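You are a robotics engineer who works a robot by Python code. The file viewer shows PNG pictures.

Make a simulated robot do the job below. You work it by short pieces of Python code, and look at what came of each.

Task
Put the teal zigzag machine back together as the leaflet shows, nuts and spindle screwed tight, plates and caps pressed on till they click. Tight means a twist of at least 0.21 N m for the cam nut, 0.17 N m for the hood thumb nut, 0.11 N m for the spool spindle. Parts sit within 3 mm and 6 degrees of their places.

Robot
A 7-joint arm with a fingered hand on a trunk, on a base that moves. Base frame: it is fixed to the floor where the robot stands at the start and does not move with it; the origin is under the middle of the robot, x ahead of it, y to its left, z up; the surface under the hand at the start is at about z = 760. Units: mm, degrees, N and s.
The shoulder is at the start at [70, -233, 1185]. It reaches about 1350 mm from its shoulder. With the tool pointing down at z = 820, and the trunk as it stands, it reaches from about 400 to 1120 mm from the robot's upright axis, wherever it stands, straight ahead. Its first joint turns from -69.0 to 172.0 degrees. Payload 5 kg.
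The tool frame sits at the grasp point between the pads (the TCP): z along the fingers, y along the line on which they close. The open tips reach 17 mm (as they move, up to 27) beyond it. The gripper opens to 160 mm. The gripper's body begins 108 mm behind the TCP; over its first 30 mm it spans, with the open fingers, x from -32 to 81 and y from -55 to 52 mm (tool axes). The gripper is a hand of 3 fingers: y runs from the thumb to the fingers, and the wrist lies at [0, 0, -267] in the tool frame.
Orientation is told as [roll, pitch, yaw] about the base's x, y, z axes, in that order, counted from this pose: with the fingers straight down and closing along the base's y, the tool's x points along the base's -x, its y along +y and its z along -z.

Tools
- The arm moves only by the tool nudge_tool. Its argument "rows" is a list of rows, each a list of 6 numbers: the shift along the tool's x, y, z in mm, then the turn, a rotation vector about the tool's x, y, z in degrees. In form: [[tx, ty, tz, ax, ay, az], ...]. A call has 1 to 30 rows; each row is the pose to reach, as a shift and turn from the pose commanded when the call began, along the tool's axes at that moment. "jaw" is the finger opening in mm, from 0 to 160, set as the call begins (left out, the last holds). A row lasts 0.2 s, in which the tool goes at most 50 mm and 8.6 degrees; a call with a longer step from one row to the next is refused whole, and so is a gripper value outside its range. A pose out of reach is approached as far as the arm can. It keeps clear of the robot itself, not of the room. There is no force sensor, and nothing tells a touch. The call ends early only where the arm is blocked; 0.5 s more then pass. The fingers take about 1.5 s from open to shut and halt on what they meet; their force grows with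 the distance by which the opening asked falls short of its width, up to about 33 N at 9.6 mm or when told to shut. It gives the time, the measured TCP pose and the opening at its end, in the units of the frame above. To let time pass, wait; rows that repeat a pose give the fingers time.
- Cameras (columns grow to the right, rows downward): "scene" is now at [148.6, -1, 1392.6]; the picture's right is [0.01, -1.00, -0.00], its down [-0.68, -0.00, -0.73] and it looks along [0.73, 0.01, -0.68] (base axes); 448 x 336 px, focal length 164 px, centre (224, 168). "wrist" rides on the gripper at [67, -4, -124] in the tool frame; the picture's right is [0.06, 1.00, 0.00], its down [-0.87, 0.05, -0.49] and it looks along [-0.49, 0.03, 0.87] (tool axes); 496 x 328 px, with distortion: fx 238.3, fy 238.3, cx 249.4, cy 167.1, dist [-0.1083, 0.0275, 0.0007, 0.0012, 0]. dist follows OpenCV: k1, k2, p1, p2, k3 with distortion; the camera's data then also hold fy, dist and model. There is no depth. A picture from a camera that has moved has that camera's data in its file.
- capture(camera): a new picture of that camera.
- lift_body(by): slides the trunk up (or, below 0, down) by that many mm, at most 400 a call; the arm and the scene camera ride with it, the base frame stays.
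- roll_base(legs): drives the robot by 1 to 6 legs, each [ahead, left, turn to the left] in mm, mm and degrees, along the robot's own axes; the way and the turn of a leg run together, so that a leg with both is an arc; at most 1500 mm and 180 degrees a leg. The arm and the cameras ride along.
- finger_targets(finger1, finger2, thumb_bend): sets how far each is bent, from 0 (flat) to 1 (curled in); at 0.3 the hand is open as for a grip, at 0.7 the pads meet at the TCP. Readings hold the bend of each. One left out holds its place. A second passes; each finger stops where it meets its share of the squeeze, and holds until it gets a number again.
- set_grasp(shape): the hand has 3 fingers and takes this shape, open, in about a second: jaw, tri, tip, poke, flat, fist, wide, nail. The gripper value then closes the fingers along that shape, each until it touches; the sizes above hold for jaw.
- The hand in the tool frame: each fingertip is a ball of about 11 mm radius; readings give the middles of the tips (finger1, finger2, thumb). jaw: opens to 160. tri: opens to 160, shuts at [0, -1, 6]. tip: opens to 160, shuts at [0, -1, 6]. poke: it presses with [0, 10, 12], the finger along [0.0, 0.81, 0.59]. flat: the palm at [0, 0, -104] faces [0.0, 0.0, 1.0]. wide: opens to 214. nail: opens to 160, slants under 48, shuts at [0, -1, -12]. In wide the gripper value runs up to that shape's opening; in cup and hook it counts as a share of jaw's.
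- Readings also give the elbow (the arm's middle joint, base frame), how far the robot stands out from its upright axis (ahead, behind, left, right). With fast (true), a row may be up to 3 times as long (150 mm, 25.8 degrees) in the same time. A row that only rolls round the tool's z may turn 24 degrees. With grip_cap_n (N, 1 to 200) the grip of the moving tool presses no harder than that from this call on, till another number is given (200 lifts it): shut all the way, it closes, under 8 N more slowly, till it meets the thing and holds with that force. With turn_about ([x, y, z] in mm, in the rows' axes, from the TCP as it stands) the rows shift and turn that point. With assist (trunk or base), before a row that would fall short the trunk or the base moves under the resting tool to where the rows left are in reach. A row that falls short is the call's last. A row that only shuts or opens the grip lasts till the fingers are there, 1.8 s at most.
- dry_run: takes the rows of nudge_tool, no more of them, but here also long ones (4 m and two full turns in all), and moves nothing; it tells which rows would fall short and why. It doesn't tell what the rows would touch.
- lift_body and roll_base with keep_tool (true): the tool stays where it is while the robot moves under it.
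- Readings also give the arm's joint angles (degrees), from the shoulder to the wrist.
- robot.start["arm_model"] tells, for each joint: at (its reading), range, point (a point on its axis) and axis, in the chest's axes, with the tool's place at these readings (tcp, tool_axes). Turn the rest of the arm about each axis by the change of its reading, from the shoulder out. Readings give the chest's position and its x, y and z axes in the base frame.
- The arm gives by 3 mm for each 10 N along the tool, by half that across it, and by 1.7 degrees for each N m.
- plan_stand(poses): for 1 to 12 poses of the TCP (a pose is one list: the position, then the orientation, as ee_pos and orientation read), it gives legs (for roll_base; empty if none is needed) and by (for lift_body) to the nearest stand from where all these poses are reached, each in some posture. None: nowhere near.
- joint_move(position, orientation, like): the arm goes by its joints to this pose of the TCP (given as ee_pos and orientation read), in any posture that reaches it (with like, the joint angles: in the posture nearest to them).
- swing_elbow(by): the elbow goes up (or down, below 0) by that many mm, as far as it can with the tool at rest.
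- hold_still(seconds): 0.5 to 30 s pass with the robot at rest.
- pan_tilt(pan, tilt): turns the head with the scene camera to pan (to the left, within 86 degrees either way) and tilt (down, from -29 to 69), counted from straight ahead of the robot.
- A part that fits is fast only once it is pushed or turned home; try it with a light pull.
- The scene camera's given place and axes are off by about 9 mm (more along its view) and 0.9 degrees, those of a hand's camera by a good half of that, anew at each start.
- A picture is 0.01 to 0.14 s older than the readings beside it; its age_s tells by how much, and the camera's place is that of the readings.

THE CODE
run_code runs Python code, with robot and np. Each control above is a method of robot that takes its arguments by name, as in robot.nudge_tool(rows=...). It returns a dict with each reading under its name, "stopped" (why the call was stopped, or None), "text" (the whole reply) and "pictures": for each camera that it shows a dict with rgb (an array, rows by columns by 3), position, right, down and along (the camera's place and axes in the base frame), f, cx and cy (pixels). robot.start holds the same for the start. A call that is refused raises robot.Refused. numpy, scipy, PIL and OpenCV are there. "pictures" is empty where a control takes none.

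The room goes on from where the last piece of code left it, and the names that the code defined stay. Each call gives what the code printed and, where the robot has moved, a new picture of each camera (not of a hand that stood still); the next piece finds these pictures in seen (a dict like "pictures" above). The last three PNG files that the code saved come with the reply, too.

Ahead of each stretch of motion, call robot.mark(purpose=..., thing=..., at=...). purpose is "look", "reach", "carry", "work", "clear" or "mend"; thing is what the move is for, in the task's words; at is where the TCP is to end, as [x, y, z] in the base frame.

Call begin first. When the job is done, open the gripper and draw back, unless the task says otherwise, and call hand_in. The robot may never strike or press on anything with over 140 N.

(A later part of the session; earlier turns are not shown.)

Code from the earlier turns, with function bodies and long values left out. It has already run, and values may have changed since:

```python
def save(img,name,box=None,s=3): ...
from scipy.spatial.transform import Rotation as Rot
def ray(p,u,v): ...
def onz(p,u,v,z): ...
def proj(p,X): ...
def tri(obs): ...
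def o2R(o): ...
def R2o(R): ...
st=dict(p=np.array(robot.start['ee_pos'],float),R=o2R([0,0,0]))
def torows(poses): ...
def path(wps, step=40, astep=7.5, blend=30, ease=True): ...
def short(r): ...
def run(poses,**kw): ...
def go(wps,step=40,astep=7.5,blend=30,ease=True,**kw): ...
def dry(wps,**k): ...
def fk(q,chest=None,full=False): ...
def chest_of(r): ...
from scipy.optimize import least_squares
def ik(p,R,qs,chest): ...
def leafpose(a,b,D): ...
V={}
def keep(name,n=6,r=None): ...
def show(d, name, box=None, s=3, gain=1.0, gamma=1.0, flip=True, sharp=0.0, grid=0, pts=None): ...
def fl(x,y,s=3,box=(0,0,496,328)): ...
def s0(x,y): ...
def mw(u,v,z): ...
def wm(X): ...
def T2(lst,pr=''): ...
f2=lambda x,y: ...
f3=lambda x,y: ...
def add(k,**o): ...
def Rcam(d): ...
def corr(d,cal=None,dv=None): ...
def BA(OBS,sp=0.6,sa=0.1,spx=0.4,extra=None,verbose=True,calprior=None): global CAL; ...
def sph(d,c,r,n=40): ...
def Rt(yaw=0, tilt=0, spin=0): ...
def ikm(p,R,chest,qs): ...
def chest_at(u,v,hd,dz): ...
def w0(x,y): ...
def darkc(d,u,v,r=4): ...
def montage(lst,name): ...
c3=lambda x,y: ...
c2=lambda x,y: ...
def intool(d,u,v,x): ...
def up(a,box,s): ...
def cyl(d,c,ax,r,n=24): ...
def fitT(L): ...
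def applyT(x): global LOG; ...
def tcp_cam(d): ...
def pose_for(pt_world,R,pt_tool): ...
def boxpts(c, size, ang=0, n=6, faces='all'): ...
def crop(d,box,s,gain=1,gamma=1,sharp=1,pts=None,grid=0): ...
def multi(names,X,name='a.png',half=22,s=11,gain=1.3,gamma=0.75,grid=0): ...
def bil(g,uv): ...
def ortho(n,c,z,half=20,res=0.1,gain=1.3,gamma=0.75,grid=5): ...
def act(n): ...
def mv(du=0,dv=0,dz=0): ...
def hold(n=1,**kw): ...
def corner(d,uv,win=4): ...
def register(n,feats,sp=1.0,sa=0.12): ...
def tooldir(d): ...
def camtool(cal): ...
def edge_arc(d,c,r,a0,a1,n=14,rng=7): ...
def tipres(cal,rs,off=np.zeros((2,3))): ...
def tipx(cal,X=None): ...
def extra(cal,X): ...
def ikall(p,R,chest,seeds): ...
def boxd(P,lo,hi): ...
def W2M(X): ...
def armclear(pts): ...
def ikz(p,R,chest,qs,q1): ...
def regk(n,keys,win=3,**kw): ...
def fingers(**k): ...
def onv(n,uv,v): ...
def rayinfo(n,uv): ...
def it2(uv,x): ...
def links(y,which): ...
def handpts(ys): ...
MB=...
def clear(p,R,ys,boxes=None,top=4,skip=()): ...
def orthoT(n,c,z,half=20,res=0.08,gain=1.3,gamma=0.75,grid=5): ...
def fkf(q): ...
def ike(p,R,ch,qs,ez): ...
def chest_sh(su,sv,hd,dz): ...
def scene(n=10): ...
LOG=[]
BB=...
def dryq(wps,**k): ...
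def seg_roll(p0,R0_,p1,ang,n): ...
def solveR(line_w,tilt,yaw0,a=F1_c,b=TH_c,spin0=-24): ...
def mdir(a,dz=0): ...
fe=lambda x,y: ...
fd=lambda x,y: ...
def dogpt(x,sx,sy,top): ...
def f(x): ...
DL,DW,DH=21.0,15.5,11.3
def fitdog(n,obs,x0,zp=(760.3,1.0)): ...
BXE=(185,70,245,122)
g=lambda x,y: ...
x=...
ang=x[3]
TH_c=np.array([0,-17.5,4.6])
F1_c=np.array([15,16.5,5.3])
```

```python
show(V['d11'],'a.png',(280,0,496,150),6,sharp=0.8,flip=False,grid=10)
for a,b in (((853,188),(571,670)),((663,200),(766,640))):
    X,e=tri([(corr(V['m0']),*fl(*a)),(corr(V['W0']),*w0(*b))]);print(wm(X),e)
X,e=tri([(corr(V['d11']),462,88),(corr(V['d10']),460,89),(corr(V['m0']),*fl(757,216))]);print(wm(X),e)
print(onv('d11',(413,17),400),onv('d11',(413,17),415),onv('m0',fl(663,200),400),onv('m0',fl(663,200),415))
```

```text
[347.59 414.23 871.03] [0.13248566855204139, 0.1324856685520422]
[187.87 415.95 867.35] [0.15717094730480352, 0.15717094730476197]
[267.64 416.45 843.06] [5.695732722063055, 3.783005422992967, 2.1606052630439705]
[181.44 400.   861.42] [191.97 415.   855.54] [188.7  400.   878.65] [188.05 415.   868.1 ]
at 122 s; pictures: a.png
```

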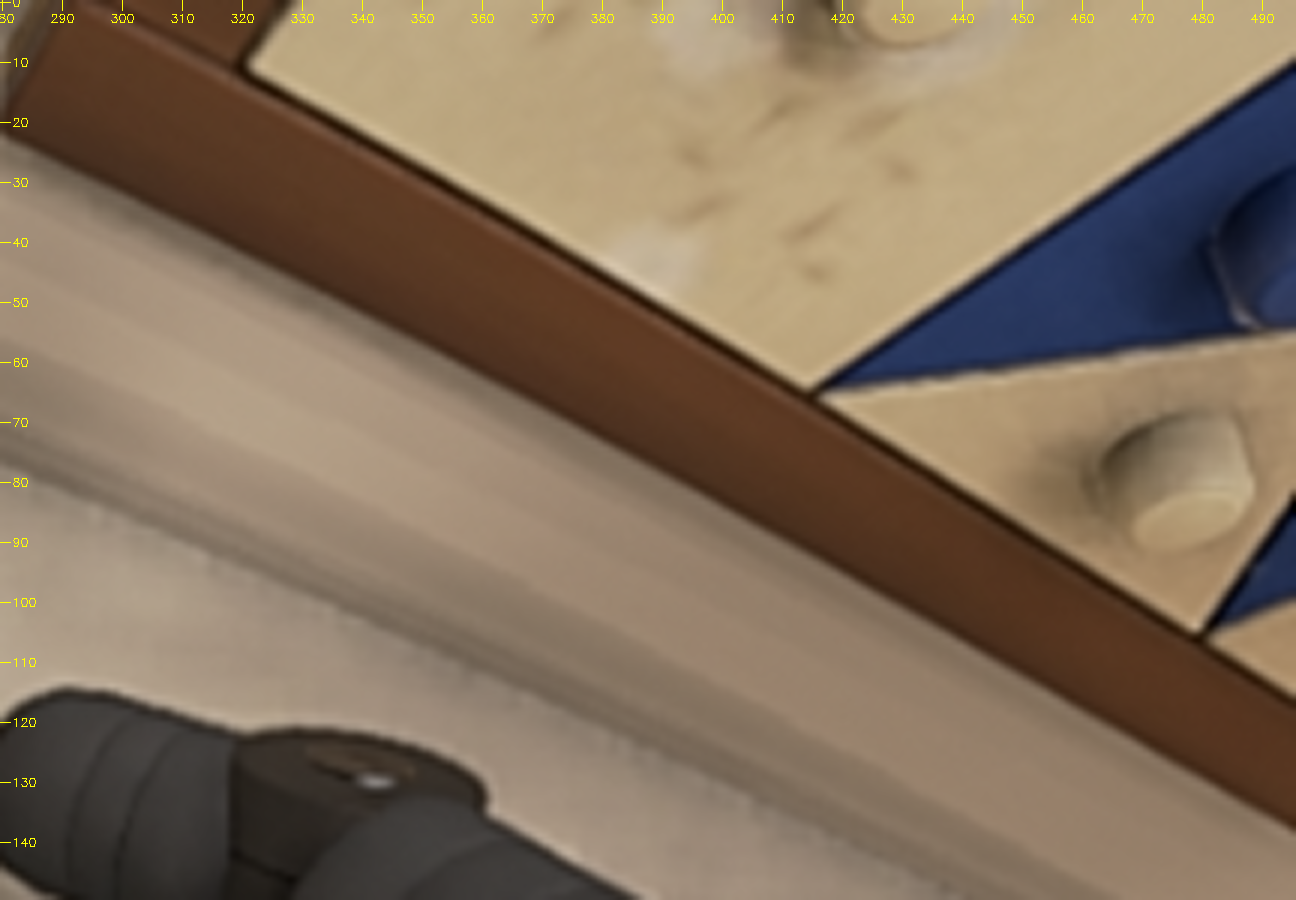

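```python
robot.mark(purpose='mend',thing='feed dog',at=list(map(float,mw(150,350,781))))
fingers(finger1=0.61,thumb_bend=0.665)
pa,Ra=act('e4');e_=pa-st['p']
TH0=np.array([0,-18,4.6])
Rr,xx=solveR(mdir(85.5,0.05),55,85,F1_c,TH_c)
def thp(al,ac,z): return pose_for(mw(x[0],x[1],z)+mdir(ang)*al+mdir(ang+90)*ac,Rr,TH0)[0]-e_
print(clear(thp(3.5,22.5,774.3)+e_,Rr,(28,90,18),dict(BB,knob=((258,410,833),(278,425,853)),**MB),top=5))
go([(thp(3.5,23,790),Rr),(thp(3.5,22.5,774.4),Rr),(thp(3.5,16,774.2),Rr)],step=5,blend=2);print(st['r']['fingertips'],st['r']['bend'])
keep('e5',10);BXE=(215,100,295,165);show(V['e5'],'a.png',BXE,15,gain=1.8,gamma=0.7,sharp=1.0)
```

```text
t=122.8 pos=[875.9, 254.1, 806.7] ori=[30.1, -48.5, 62.9] w=35.1 stop=None [0.62, 0.3, 0.66] [[15.7, 27.8, 6.1], [-14.9, 89.4, 6.1], [0.2, -19.6, 5.7]]
[(2.5, 'table', 'th0'), (7.5, 'cover', 'cam'), (8.8, 'knob', 'palm'), (10.2, 'frame', 'th2'), (11.5, 'board', 'cam')]
t=125.0 pos=[888.2, 249.9, 783.5] ori=[27.0, -49.7, 65.3] w=35.9 stop=None err [ 3.   -1.87  0.9 ] [-0.19 -0.04 -0.06]
[[15.7, 27.8, 6.1], [-14.9, 89.4, 6.1], [0.2, -19.6, 5.7]] [0.61, 0.3, 0.66]
at 125 s; pictures: scene, wrist, a.png
```

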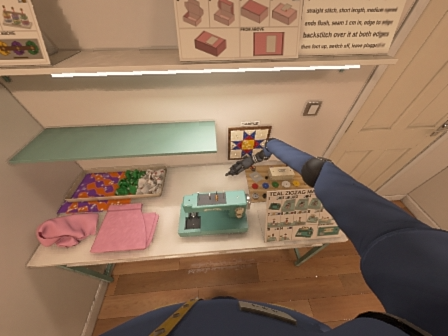

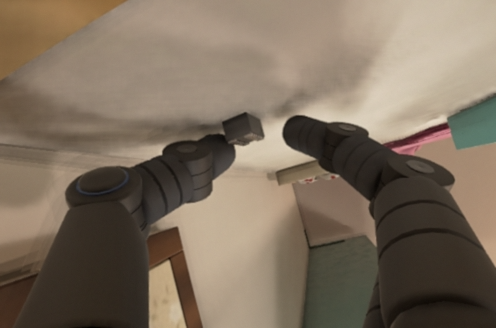

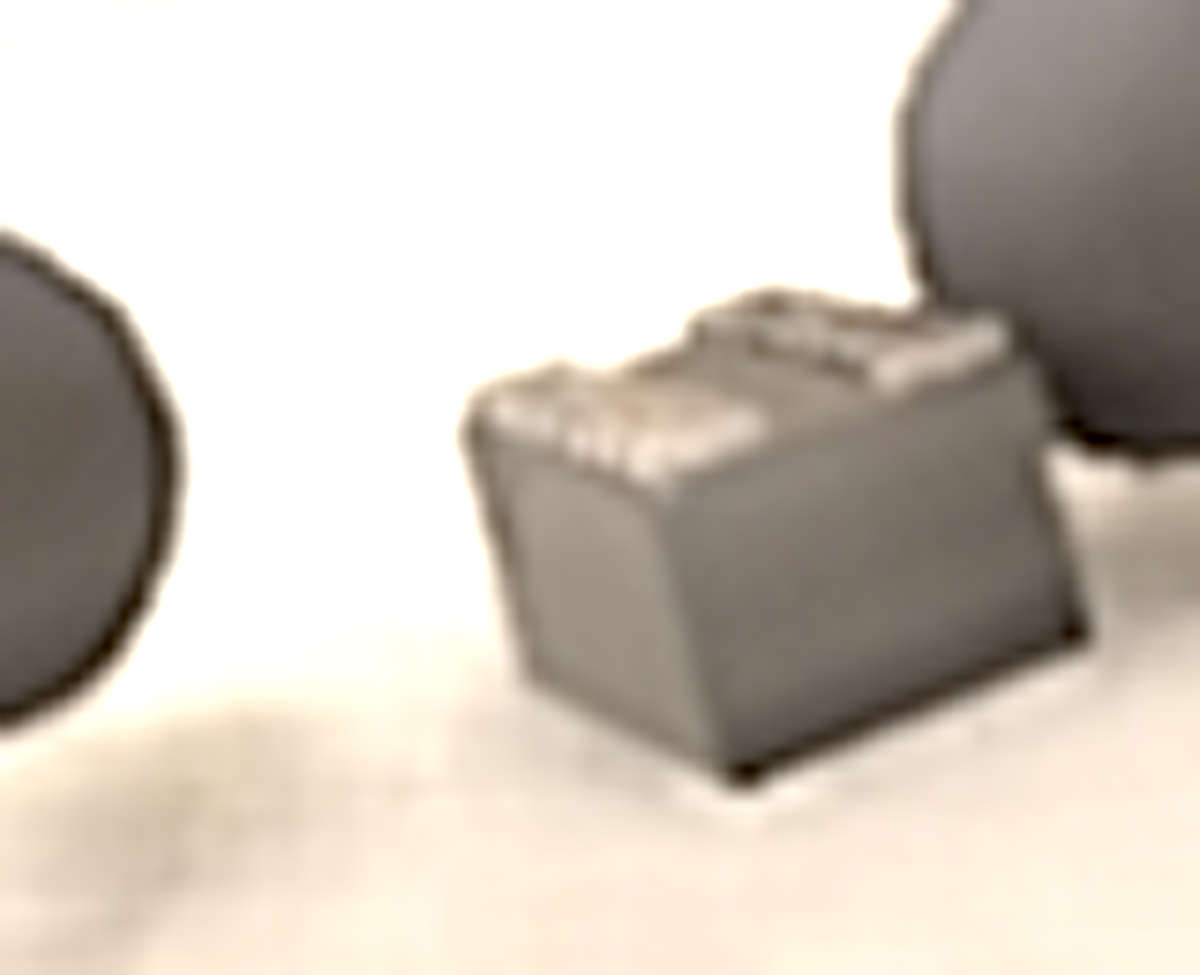

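```python
g=lambda x,y:fl(x,y,15,BXE)
x5=fitdog('e5',[((1,-1,0),g(740,796)),((1,1,0),g(1098,640)),((1,-1,1),g(665,490)),((1,1,1),g(1032,350)),((-1,-1,1),g(462,422)),((-1,-1,0),g(528,688))],[148,345,760,5],zp=(760.2,1.0))
pa,Ra=act('e5');print(pa-st['p'],[wm(pa+Ra@t) for t in (TH_c,F1_c)])
```

```text
e5 [148.41 347.81 760.39   9.08] +- [1.11 0.26 0.34 0.65] res [-0.3  0.8 -0.8 -0.1  0.2 -0.9 -0.1 -1.   0.9  0.   0.1  1.3  0.2]
   tip along,across,up [ -9.31 -28.56  15.42]
   tip along,across,up [ 4.75 19.25 13.65]
[ 2.56 -1.42  0.59] [array([150.25, 365.66, 775.44]), array([147.32, 328.66, 773.51])]
at 125 s; pictures: none, as the robot has not moved
```

```python
go([(st['p']-mdir(ang+90)*3.6+[0,0,0.3],None)],step=2)
keep('e6',10);show(V['e6'],'a.png',BXE,15,gain=1.8,gamma=0.7,sharp=1.0)
```

```text
t=125.9 pos=[884.5, 250.0, 784.4] ori=[27.0, -49.7, 65.3] w=35.9 stop=None err [ 2.62 -0.39  1.5 ] [-0.19 -0.04 -0.06]
at 126 s; pictures: scene, wrist, a.png
```

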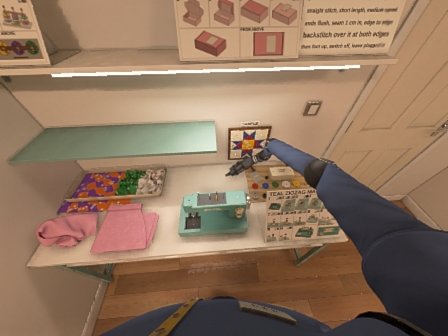

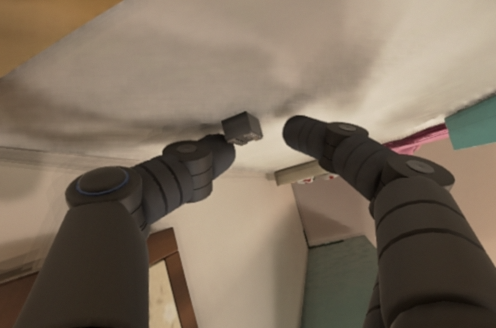

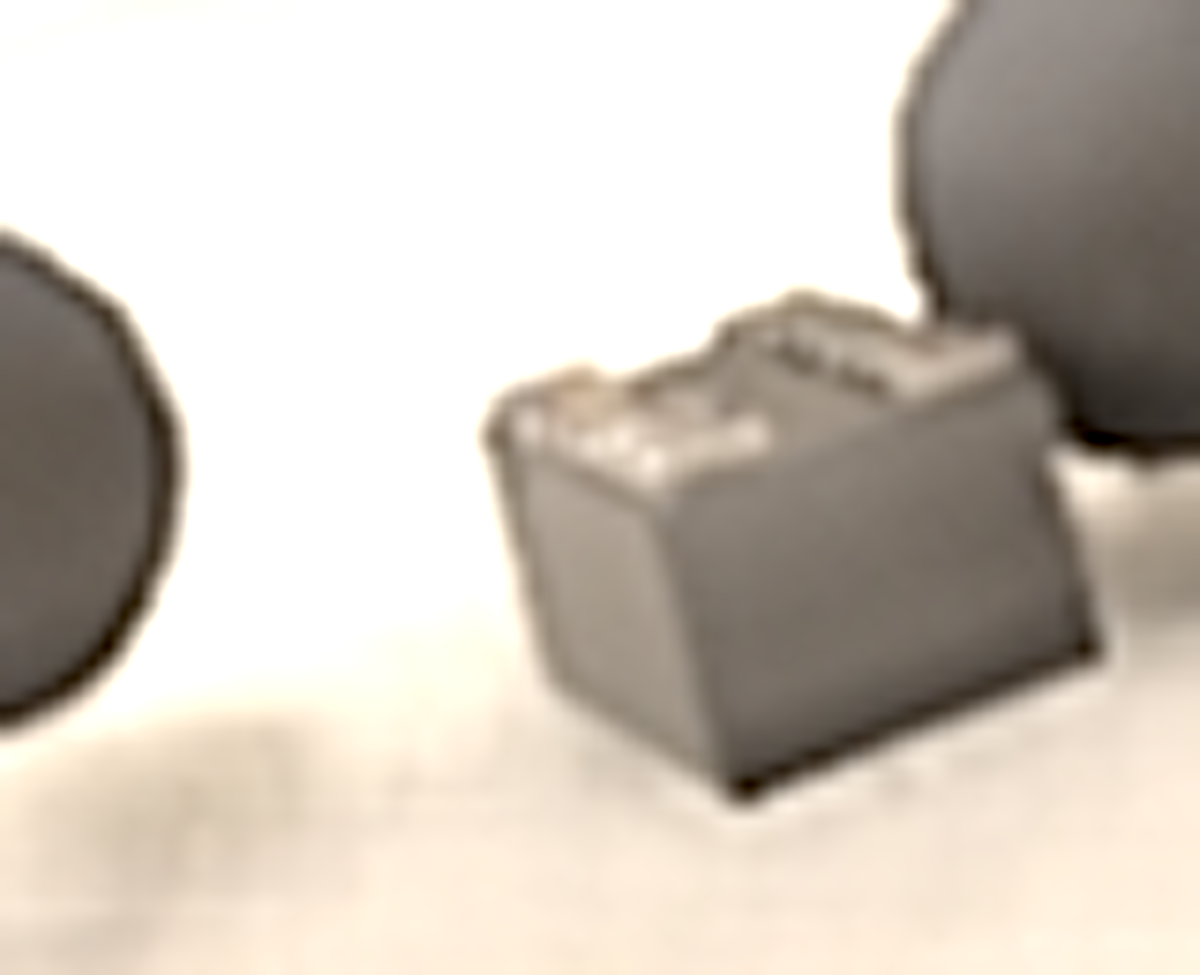

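```python
print(st['p'], R2o(st['R']))
print({k:v for k,v in st['r'].items() if k not in('pictures','text')})
```

```text
[881.88 250.39 782.9 ] [ 27.17 -49.85  65.23]
{'stopped': None, 'time_s': 125.9, 'ee_pos': [884.5, 250.0, 784.4], 'orientation': [27.0, -49.7, 65.3], 'gripper_width': 35.9, 'shape': 'fingers', 'bend': [0.61, 0.3, 0.66], 'fingertips': [[15.7, 27.8, 6.1], [-14.9, 89.4, 6.1], [0.2, -19.6, 5.7]], 'joint angles': [59.6, 16.6, -77.4, 31.4, -56.7, 36.9, -58.5], 'elbow': [539.6, -125.5, 1209.6], "joints allow a turn about the tool's z of": [250.0, -190.0], 'trunk travel left (down, up)': [-868.0, 72.0], 'robot x, y, heading': [-57.0, 130.4, 10.2], 'stands out': [1024.0, 280.0, 280.0, 446.0], 'chest position': [-50.7, 127.2, 1478.1], 'chest axes': [[0.9846, 0.1746, -0.0055], [-0.1746, 0.9846, 0.0033], [0.006, -0.0023, 1.0]], 'head pan, tilt': [0.0, 47.9]}
at 126 s; pictures: none, as the robot has not moved
```

```python
g=lambda x,y:fl(x,y,15,BXE)
obs=[((1,-1,0),g(740,812)),((1,1,0),g(1108,657)),((1,-1,1),g(668,505)),((1,1,1),g(1040,365)),((-1,-1,1),g(483,430)),((-1,-1,0),g(552,688))]
xd=fitdog('e6',[(s,np.array(u)) for s,u in obs],[148.5,344.5,760.3,5])
show(V['e6'],'a.png',BXE,15,gain=1.3,gamma=0.8)
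show(V['e6'],'b.png',None,2,gain=1.3,gamma=0.8)
print(DL,DW,DH)
print(MB)
```

```text
e6 [150.14 344.09 759.8    6.25] +- [1.12 0.26 0.35 0.64] res [-0.4  1.2 -0.8  0.   0.8 -0.8 -0.3 -1.1  0.6  0.4  0.3  0.5 -0.5]
   tip along,across,up [ -9.13 -29.05  16.29]
   tip along,across,up [ 2.61 19.39 14.47]
21.0 15.5 11.3
{'head': ((-134, -29.5, 880), (-66, 35, 956)), 'arm': ((-89, -42, 903), (192, 47, 956)), 'foot': ((-107.5, -8.2, 835), (-90.8, 24, 837.2)), 'needle': ((-102, 0, 840), (-96, 22, 880)), 'bedL': ((-174, -105.5, 760), (-141, 80, 821.9)), 'bedR': ((-56.7, -105.5, 760), (196, 80, 821.9)), 'bedF': ((-141, -105.5, 760), (-56.7, -90.8, 821.9)), 'bedNL': ((-141, -20.4, 760), (-127.5, 80, 821.9)), 'bedNR': ((-71, -20.4, 760), (-56.7, 80, 821.9)), 'bedB': ((-128, 25.5, 760), (-71, 80, 821.9)), 'ledL': ((-141, -91, 760), (-135.7, -20, 819.5)), 'ledR': ((-62, -91, 760), (-56, -20, 819.5)), 'ledF': ((-141, -91, 760), (-56, -86, 819.5)), 'ledNL': ((-128, -20.4, 760), (-120.7, 26, 819.5)), 'ledNR': ((-77.6, -20.4, 760), (-71, 26, 819.5)), 'floor': ((-141, -91, 760), (-56, 26, 792)), 'socket': ((-110.5, -12.5, 792), (-87, 17.5, 813.5)), 'table': ((-900, -178, 700), (720, 425, 760)), 'col': ((108, -62, 820), (192, 47, 956)), 'clamp': ((-103, 0, 858), (-85, 7, 866))}
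at 126 s; pictures: a.png, b.png
```

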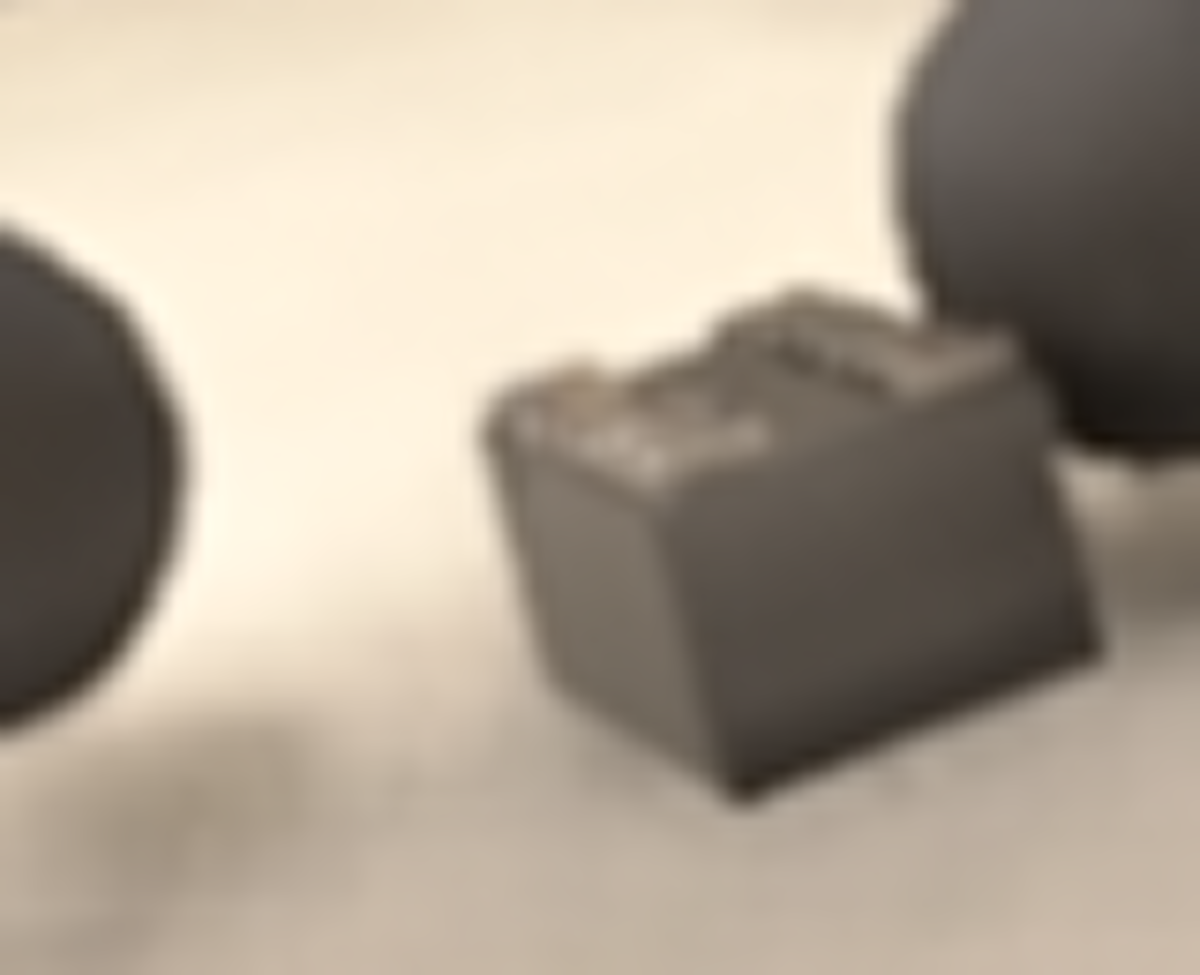

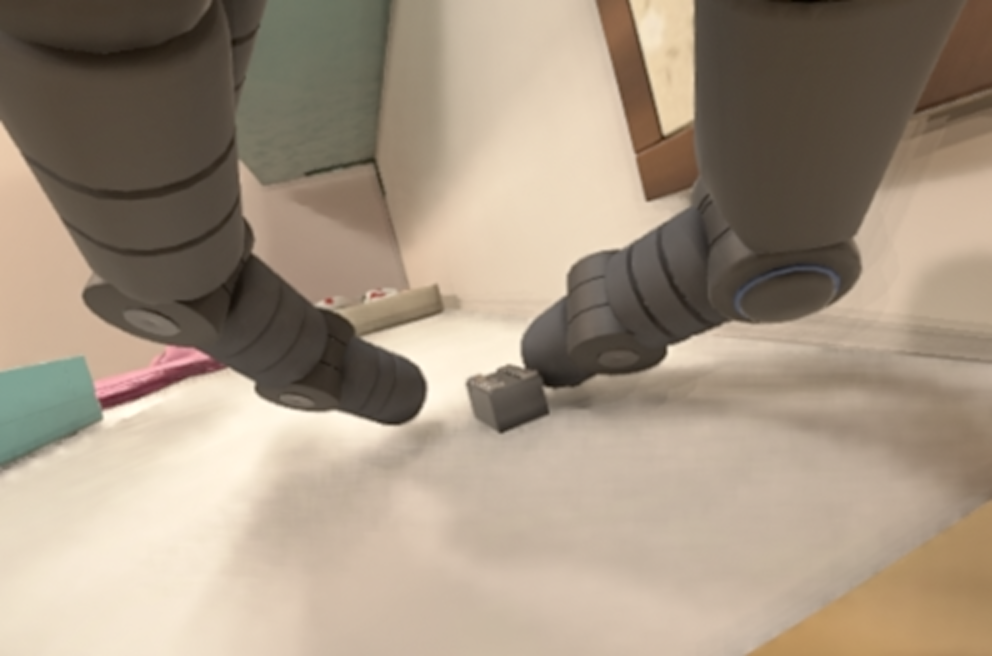

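```python
robot.mark(purpose='mend',thing='feed dog',at=[float(x) for x in st['p']])
fingers(finger1=0.672)
keep('e7');show(V['e7'],'a.png',BXE,15,gain=1.3,gamma=0.8)
```

```text
t=126.9 pos=[884.6, 249.7, 784.1] ori=[27.0, -49.7, 65.3] w=25.2 stop=None [0.67, 0.3, 0.66] [[14.7, 16.9, 6.0], [-14.9, 89.4, 6.1], [0.2, -19.6, 5.7]]
at 127 s; pictures: scene, wrist, a.png
```

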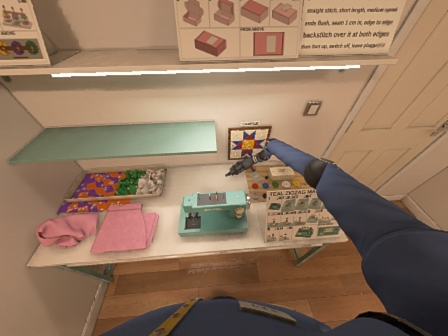

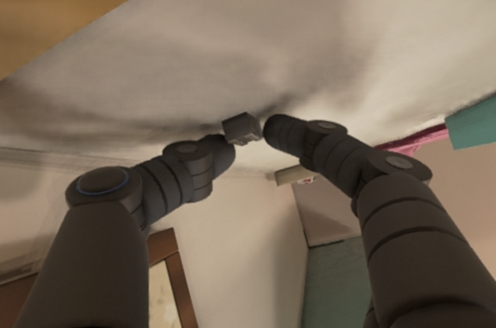

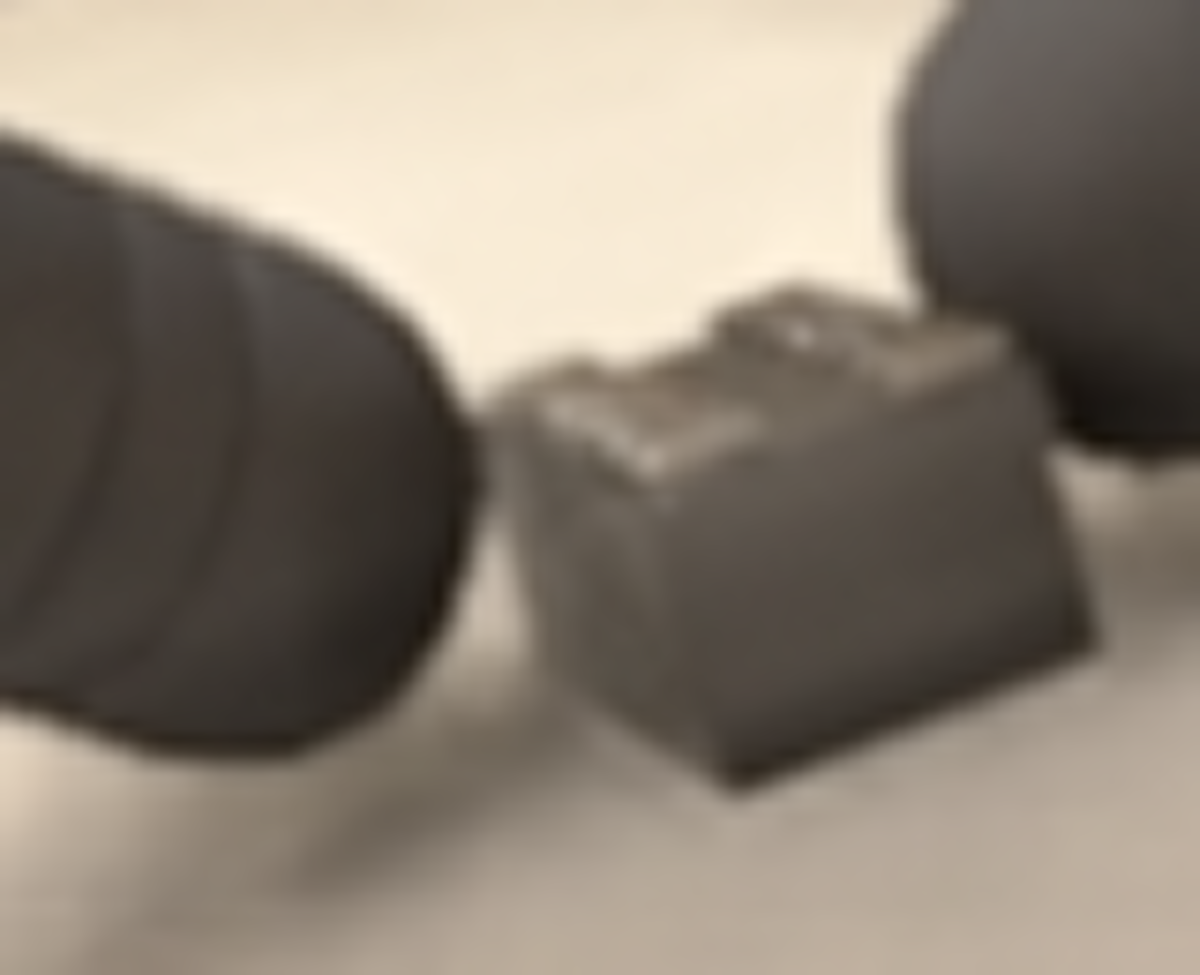

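```python
run([(st['p']+[0,0,-0.6],st['R'])],grip_cap_n=10)
fingers(finger1=0.71,thumb_bend=0.68)
keep('e8');show(V['e8'],'a.png',BXE,15,gain=1.3,gamma=0.8)
```

```text
t=127.3 pos=[883.5, 249.3, 783.7] ori=[27.0, -49.8, 65.3] w=24.5 stop=None err [ 1.62 -1.09  1.4 ] [-0.1  -0.08 -0.06]
t=128.5 pos=[882.8, 248.2, 783.7] ori=[27.3, -49.7, 65.2] w=19.6 stop=None [0.68, 0.3, 0.67] [[14.9, 15.2, 6.5], [-14.9, 89.4, 6.1], [0.6, -15.1, 2.9]]
at 129 s; pictures: scene, wrist, a.png
```

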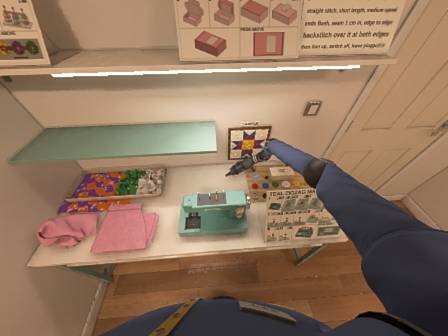

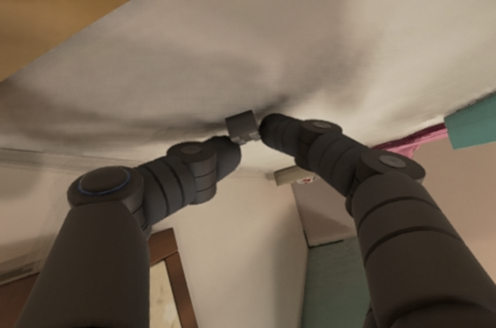

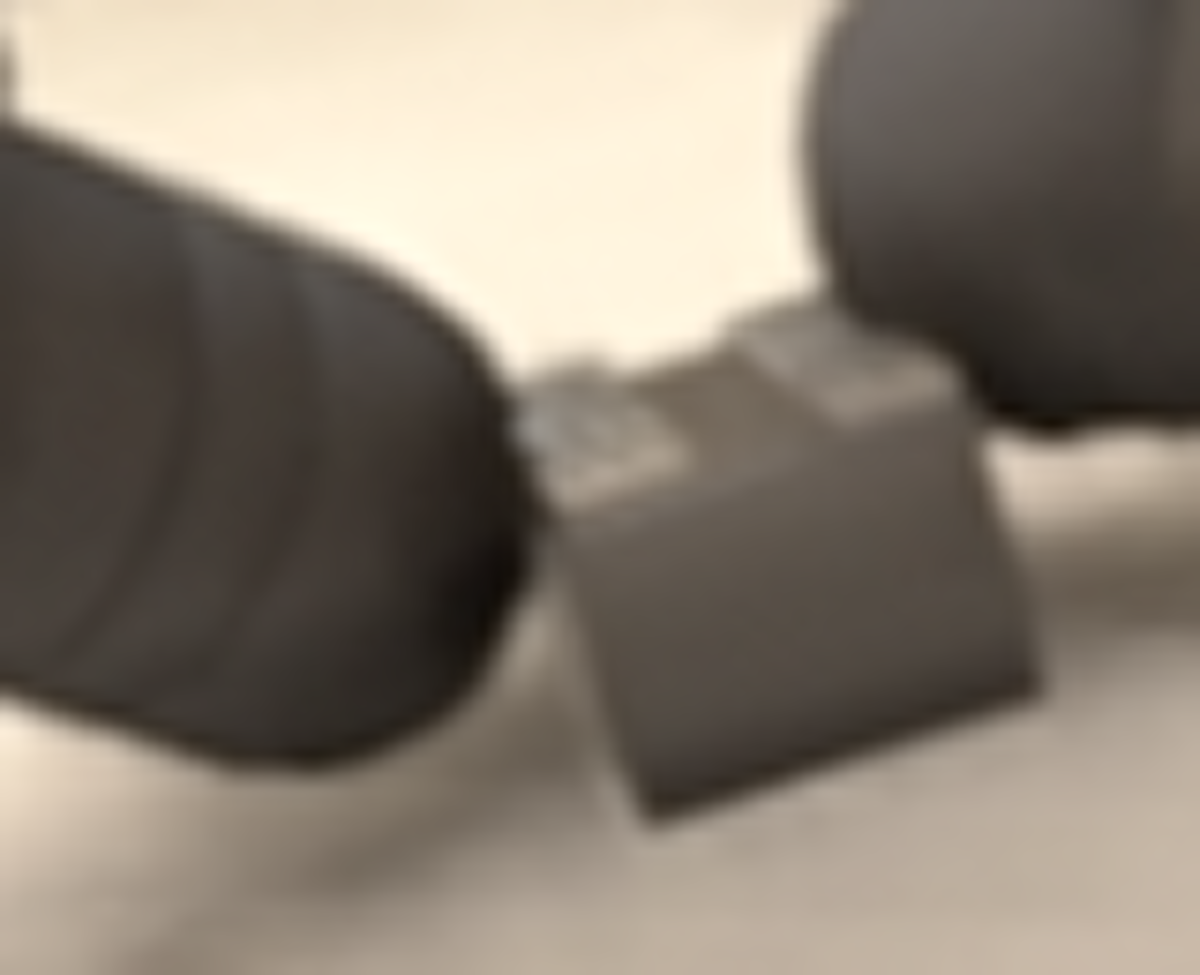

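```python
obs=[((1,-1,0),g(648,830)),((1,1,0),g(1047,693)),((1,-1,1),g(562,520)),((1,1,1),g(965,385)),((-1,1,1),g(822,298))]
xd=fitdog('e8',[(s,np.array(u)) for s,u in obs],[148.5,344.5,760.3,0])
c=corr(V['e8']);pa,Ra=act('e8')
pts=[proj(c,dogpt(np.r_[xd,DL,DW,DH],a,b,t))[0] for a in(-1,1) for b in(-1,1) for t in(0,1)]
for t,r_ in zip(V['e8']['tips'][[0,2]],(10.2,12)):
    C=pa+Ra@t;d=C-np.array(c['position']);d/=np.linalg.norm(d);e1=np.cross(d,[0,0,1]);e1/=np.linalg.norm(e1);e2=np.cross(d,e1)
    pts+=[proj(c,C+r_*(np.cos(a)*e1+np.sin(a)*e2))[0] for a in np.linspace(0,6.28,40)]
show(V['e8'],'a.png',(205,95,305,185),12,gain=1.5,gamma=0.7,pts=pts)
print(st['r']['text'])
```

```text
e8 [152.59 341.87 760.77  -2.45] +- [1.18 0.32 0.36 0.69] res [ 1.   1.  -0.3  1.   0.5 -0.5 -1.5 -1.   0.3 -0.6  0.5]
   tip along,across,up [ -4.36 -16.69  11.68]
   tip along,across,up [-1.24 16.62 15.73]
time_s: 128.5
ee_pos: [882.8, 248.2, 783.7]
orientation: [27.3, -49.7, 65.2]
gripper_width: 19.6
shape: fingers
bend: [0.68, 0.3, 0.67]
fingertips: [[14.9, 15.2, 6.5], [-14.9, 89.4, 6.1], [0.6, -15.1, 2.9]]
joint angles: [59.7, 16.5, -77.7, 30.9, -56.8, 37.4, -58.5]
elbow: [542.0, -126.7, 1207.4]
trunk travel left (down, up): [-868.0, 72.0]
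robot x, y, heading: [-57.0, 130.4, 10.1]
stands out: [1022.0, 280.0, 280.0, 444.0]
chest position: [-51.3, 127.2, 1478.1]
chest axes: [[0.9846, 0.1745, -0.0051], [-0.1745, 0.9847, 0.0031], [0.0055, -0.0022, 1.0]]
head pan, tilt: [0.0, 47.9]
at 129 s; pictures: a.png
```

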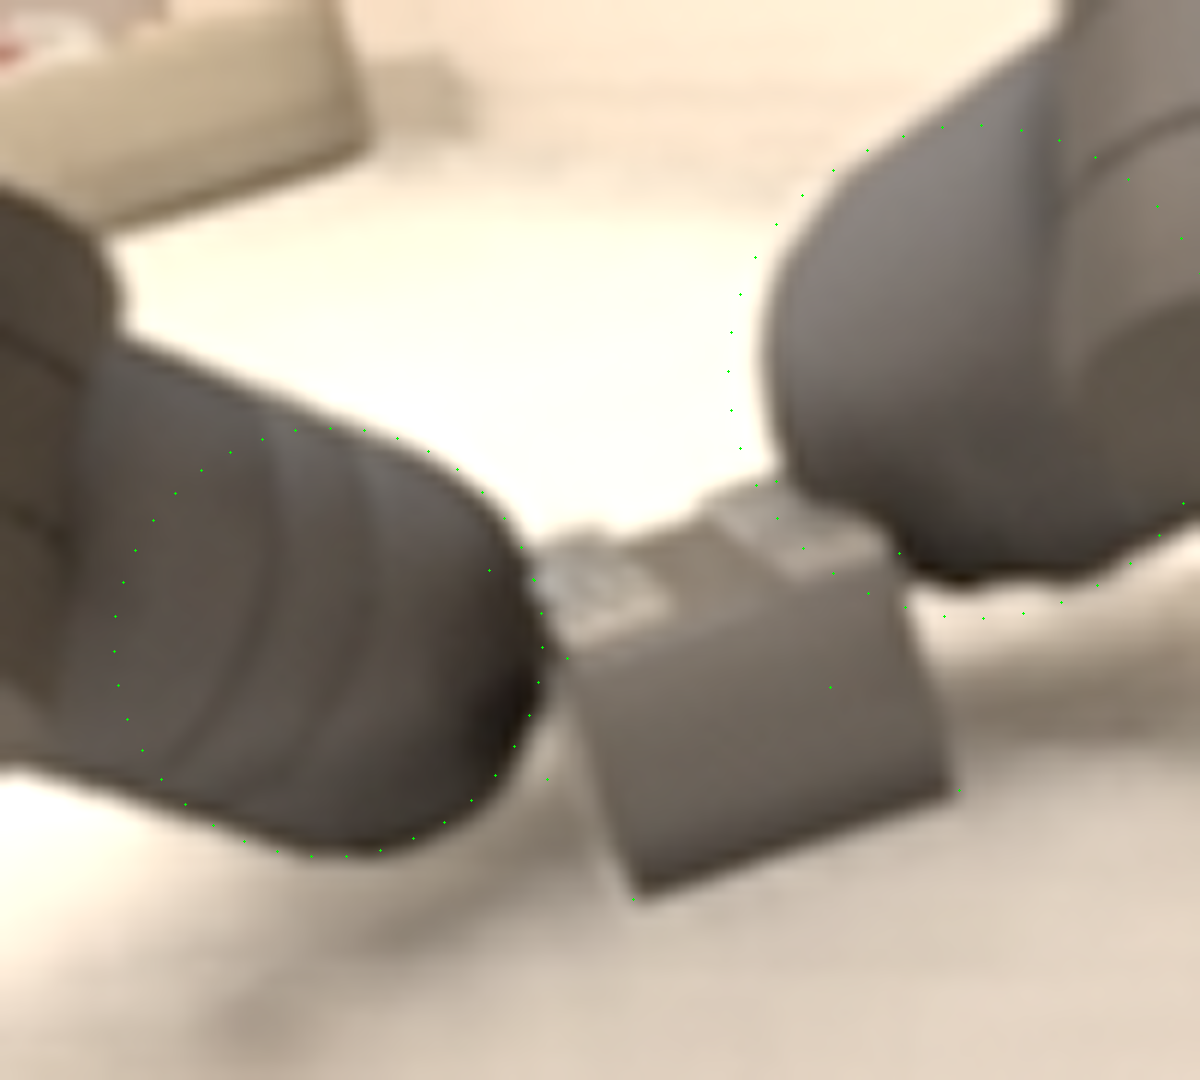

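```python
def dog6(n,obs,x0=None,box=BXE,s_=15,pr=None):
    # dog pose in the TOOL frame from corner pixels
    d=V[n];c=corr(d);p,R=tcp_cam(d)
    def P(x,s): return x[:3]+Rot.from_rotvec(x[3:6],degrees=True).as_matrix()@np.array([s[0]*DL/2,s[1]*DW/2,(s[2]-0.5)*DH])
    def f(x): return np.ravel([proj(c,p+R@P(x,s))[0]-np.array(uv) for s,uv in obs])/0.4
    s=least_squares(f,x0);x=s.x;Rd=Rot.from_rotvec(x[3:6],degrees=True).as_matrix()
    print(n,'tool pos',x[:3],'+-',np.sqrt(np.diag(np.linalg.inv(s.jac.T@s.jac))),'res',s.fun.round(1))
    pa,Ra=act(n);Mw=np.array([mv(1,0,0),mv(0,1,0),mv(0,0,1)])
    print('  world centre',wm(pa+Ra@x[:3]),'axes (rows long,across,up)\n',(Mw@Ra@Rd).T)
    for t in d['tips'][[0,2]]: print('   tip in dog frame (from base)',Rd.T@(t-x[:3])+[0,0,DH/2])
    return x
pa,Ra=act('e8');a=np.radians(xd[3]);Rdw=np.c_[mv(np.cos(a),np.sin(a),0),mv(-np.sin(a),np.cos(a),0),[0,0,1]]
x0=np.r_[Ra.T@(mw(xd[0],xd[1],xd[2]+DH/2)-pa),Rot.from_matrix(Ra.T@Rdw).as_rotvec(degrees=True)]
xg=dog6('e8',obs,x0)
keep('e9',8,robot.capture(camera='wrist'));print(V['e9']['tips']);show(V['e9'],'a.png',BXE,15,gain=1.5,gamma=0.7)
```

```text
e8 tool pos [15.28 -2.6   6.77] +- [0.53 0.14 1.32 0.96 0.96 1.08] res [ 0.8  0.8 -0.5  1.3  0.7 -0.9 -1.2 -0.8  0.2 -0.4]
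  world centre [152.66 341.45 766.76] axes (rows long,across,up)
 [[ 1.   -0.05  0.  ]
 [ 0.05  1.    0.01]
 [-0.   -0.01  1.  ]]
   tip in dog frame (from base) [ -4.38 -16.25  11.48]
   tip in dog frame (from base) [-1.37 17.1  15.25]
Traceback (most recent call last):
  File "code102", line 15, in <module>
    keep('e9',8,robot.capture(camera='wrist'));print(V['e9']['tips']);show(V['e9'],'a.png',BXE,15,gain=1.5,gamma=0.7)
    ~~~~^^^^^^^^^^^^^^^^^^^^^^^^^^^^^^^^^^^^^^
  File "code10", line 6, in keep
    d['name']=name;d['cmd']=(st['p'].copy(),st['R'].copy());d['meas']=(np.array(r['ee_pos'],float),o2R(r['orientation']));d['tips']=np.array(r['fingertips']);d['q']=r['joint angles']
                                                                                ~^^^^^^^^^^
KeyError: 'ee_pos'
at 129 s; pictures: none, as the robot has not moved
```

```python
def rot_about(pt_tool,axis_w,deg,shift=(0,0,0),p=None,R=None):
    p=st['p'] if p is None else p;R=st['R'] if R is None else R
    Q=Rot.from_rotvec(np.array(axis_w,float)/np.linalg.norm(axis_w)*deg,degrees=True).as_matrix()
    w=p+R@np.array(pt_tool,float);R2=Q@R
    return w+np.array(shift,float)-R2@np.array(pt_tool,float),R2
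p1=rot_about((15,15.2,6.5),mv(1,0,0),-1.7,(0,0,-0.1));p2=rot_about((15,15.2,6.5),mv(1,0,0),-3.4,(0,0,-0.3))
print(wm(p2[0]+p2[1]@np.array([0.6,-15.1,2.9]))-wm(st['p']+st['R']@np.array([0.6,-15.1,2.9])))
run([p1,p2],grip_cap_n=5)
print(st['r']['fingertips'],st['r']['bend'])
keep('e9',8);show(V['e9'],'a.png',BXE,15,gain=1.5,gamma=0.7)
```

```text
[ 0.    0.19 -2.28]
t=129.5 pos=[884.2, 249.7, 782.3] ori=[31.1, -47.7, 62.4] w=19.6 stop=None err [ 1.74 -0.84  1.47] [ 0.05 -0.02  0.12]
[[15.2, 16.2, 6.6], [-14.9, 89.4, 6.1], [-0.5, -15.3, 4.9]] [0.67, 0.3, 0.68]
at 129 s; pictures: scene, wrist, a.png
```

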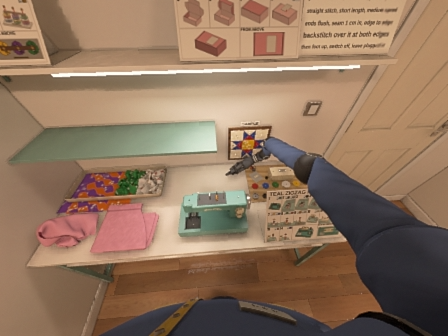

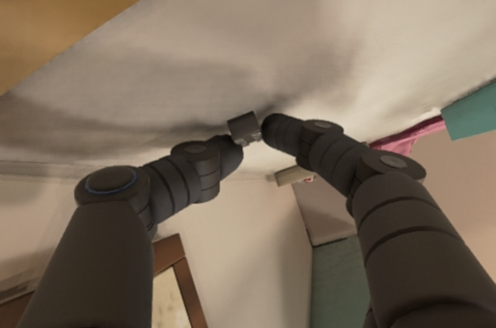

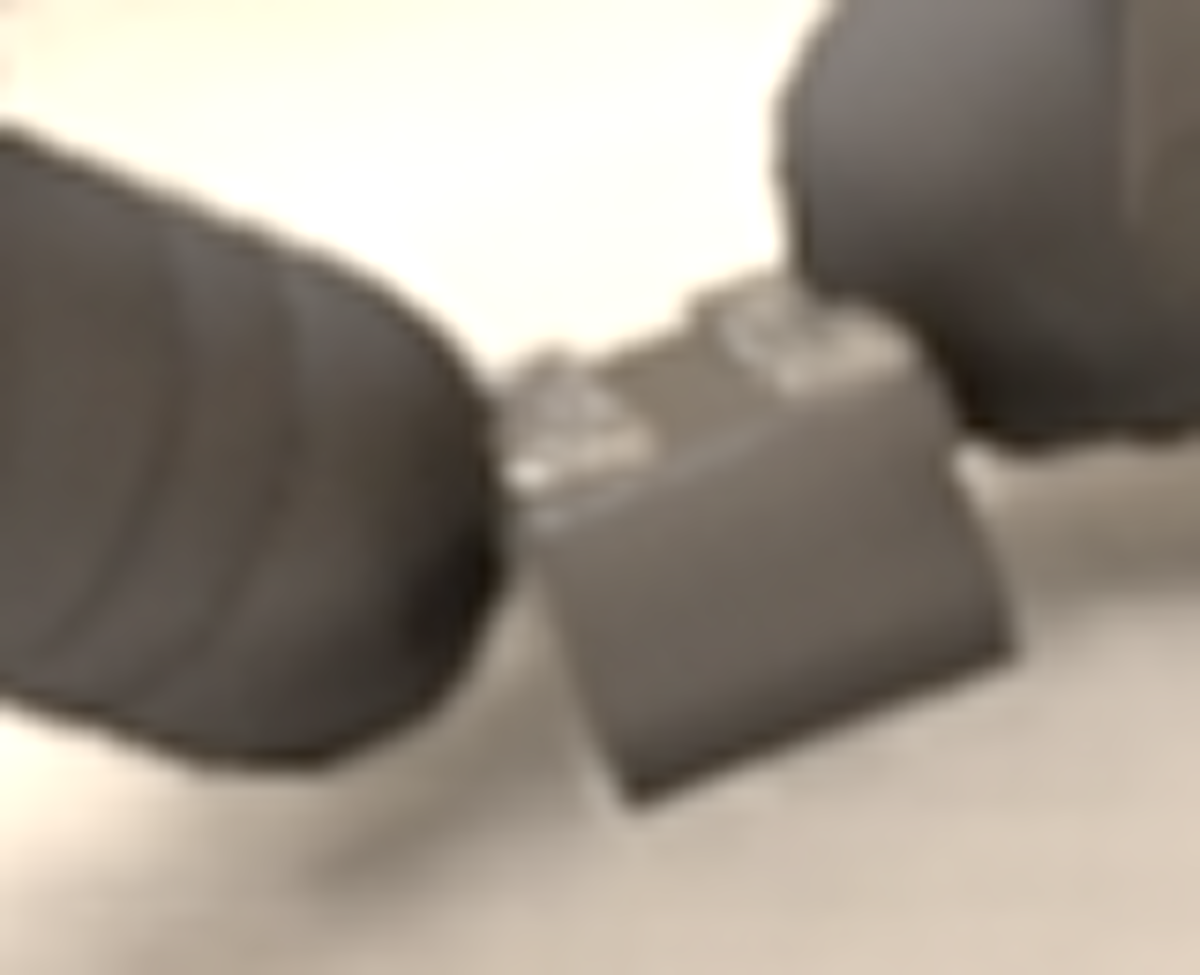

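```python
obs=[((1,-1,0),g(635,812)),((1,1,0),g(1022,655)),((1,-1,1),g(522,500)),((1,1,1),g(915,345)),((-1,1,1),g(778,268))]
xg=dog6('e9',obs,xg)
print(wm(act('e9')[0]+act('e9')[1]@V['e9']['tips'][0]),wm(act('e9')[0]+act('e9')[1]@V['e9']['tips'][2]))
```

```text
e9 tool pos [14.75 -1.34  5.79] +- [0.53 0.14 1.3  0.95 0.95 1.06] res [ 1.8  0.9 -0.4  2.3  0.5 -1.8 -2.  -0.7  0.1 -0.7]
  world centre [152.23 341.26 767.09] axes (rows long,across,up)
 [[ 1.   -0.03  0.01]
 [ 0.03  1.    0.01]
 [-0.01 -0.01  1.  ]]
   tip in dog frame (from base) [ -4.91 -15.94  11.16]
   tip in dog frame (from base) [-3.44 19.25 12.42]
[146.74 325.43 772.36] [149.33 360.53 774.03]
at 129 s; pictures: none, as the robot has not moved
```

```python
robot.mark(purpose='carry',thing='feed dog',at=[float(x) for x in st['p']+[0,0,22]])
p0=st['p'].copy()
run([(p0+mv(0,-dv,dz),st['R']) for dv,dz in((0,2),(0,6),(1,12),(2,18),(3,22))],grip_cap_n=7)
print(st['r']['fingertips'],st['r']['bend'])
keep('e10',8);show(V['e10'],'a.png',BXE,15,gain=1.5,gamma=0.7)
```

```text
t=130.9 pos=[881.4, 249.4, 802.0] ori=[30.8, -47.6, 62.5] w=13.7 stop=None err [ 1.85 -0.4  -0.83] [-0.13 -0.16  0.  ]
[[14.7, 10.5, 5.5], [-14.9, 89.4, 6.1], [-0.5, -13.4, 5.7]] [0.7, 0.3, 0.69]
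at 131 s; pictures: scene, wrist, a.png
```

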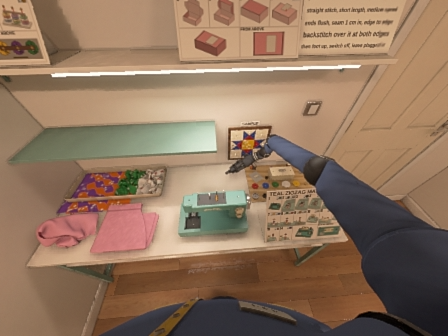

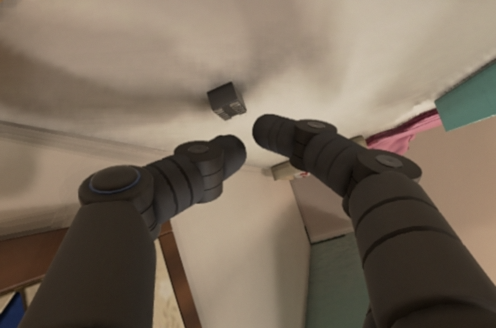

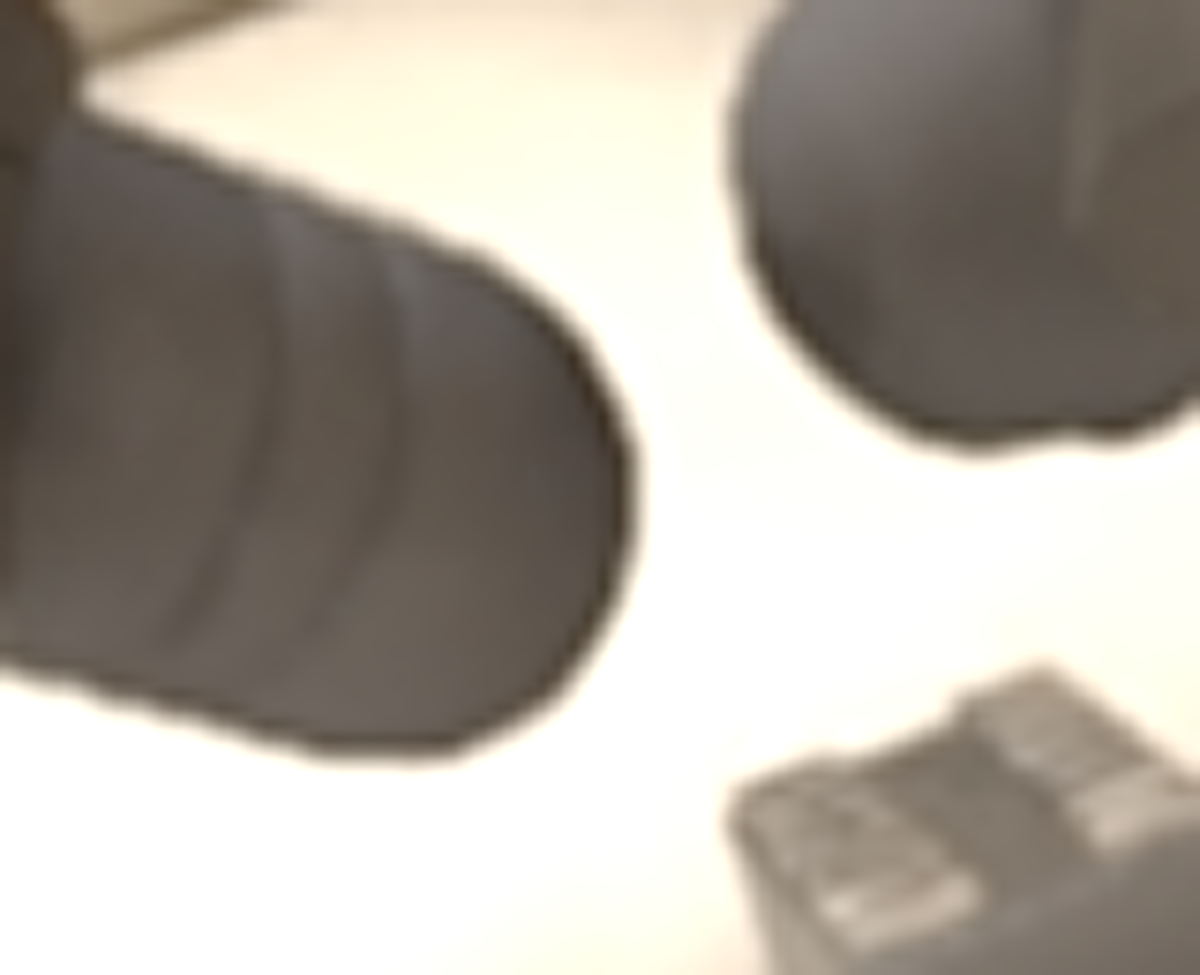

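```python
BX2=(195,72,260,130)
show(V['e10'],'a.png',BX2,15,gain=1.5,gamma=0.7)
show(V['e10'],'b.png',(160,90,360,220),6,gain=1.8,gamma=0.6)
print(robot.start['arm_model'].keys(), robot.start.keys())
C,Rc=chest_of(st['r']);print('shoulder',wm(fk(st['r']['joint angles'],(C,Rc),True)[2][1]),'base',wm(np.array([-57,130.4,0])))
for e in LOG:
    r=e[2]
    if r.get('shape') in('nail','tip','tri'): print(r['time_s'],r['shape'],r['gripper_width'],r.get('bend'),r['fingertips'])
```

```text
dict_keys(['at', 'range', 'point', 'axis', 'slides', 'tcp', 'tool_axes']) dict_keys(['stopped', 'text', 'time_s', 'ee_pos', 'orientation', 'gripper_width', 'shape', 'bend', 'fingertips', 'joint angles', 'elbow', 'trunk travel left (down, up)', 'robot x, y, heading', 'stands out', 'chest position', 'chest axes', 'head pan, tilt', 'pictures', 'arm_model'])
shoulder [ 272.28 -542.92 1476.65] base [  31.76 -595.75    0.  ]
65.7 nail 159.5 [0.3, 0.3, 0.3] [[14.6, 90.4, 7.1], [-14.9, 90.6, 6.4], [-0.3, -92.1, 5.2]]
at 131 s; pictures: a.png, b.png
```

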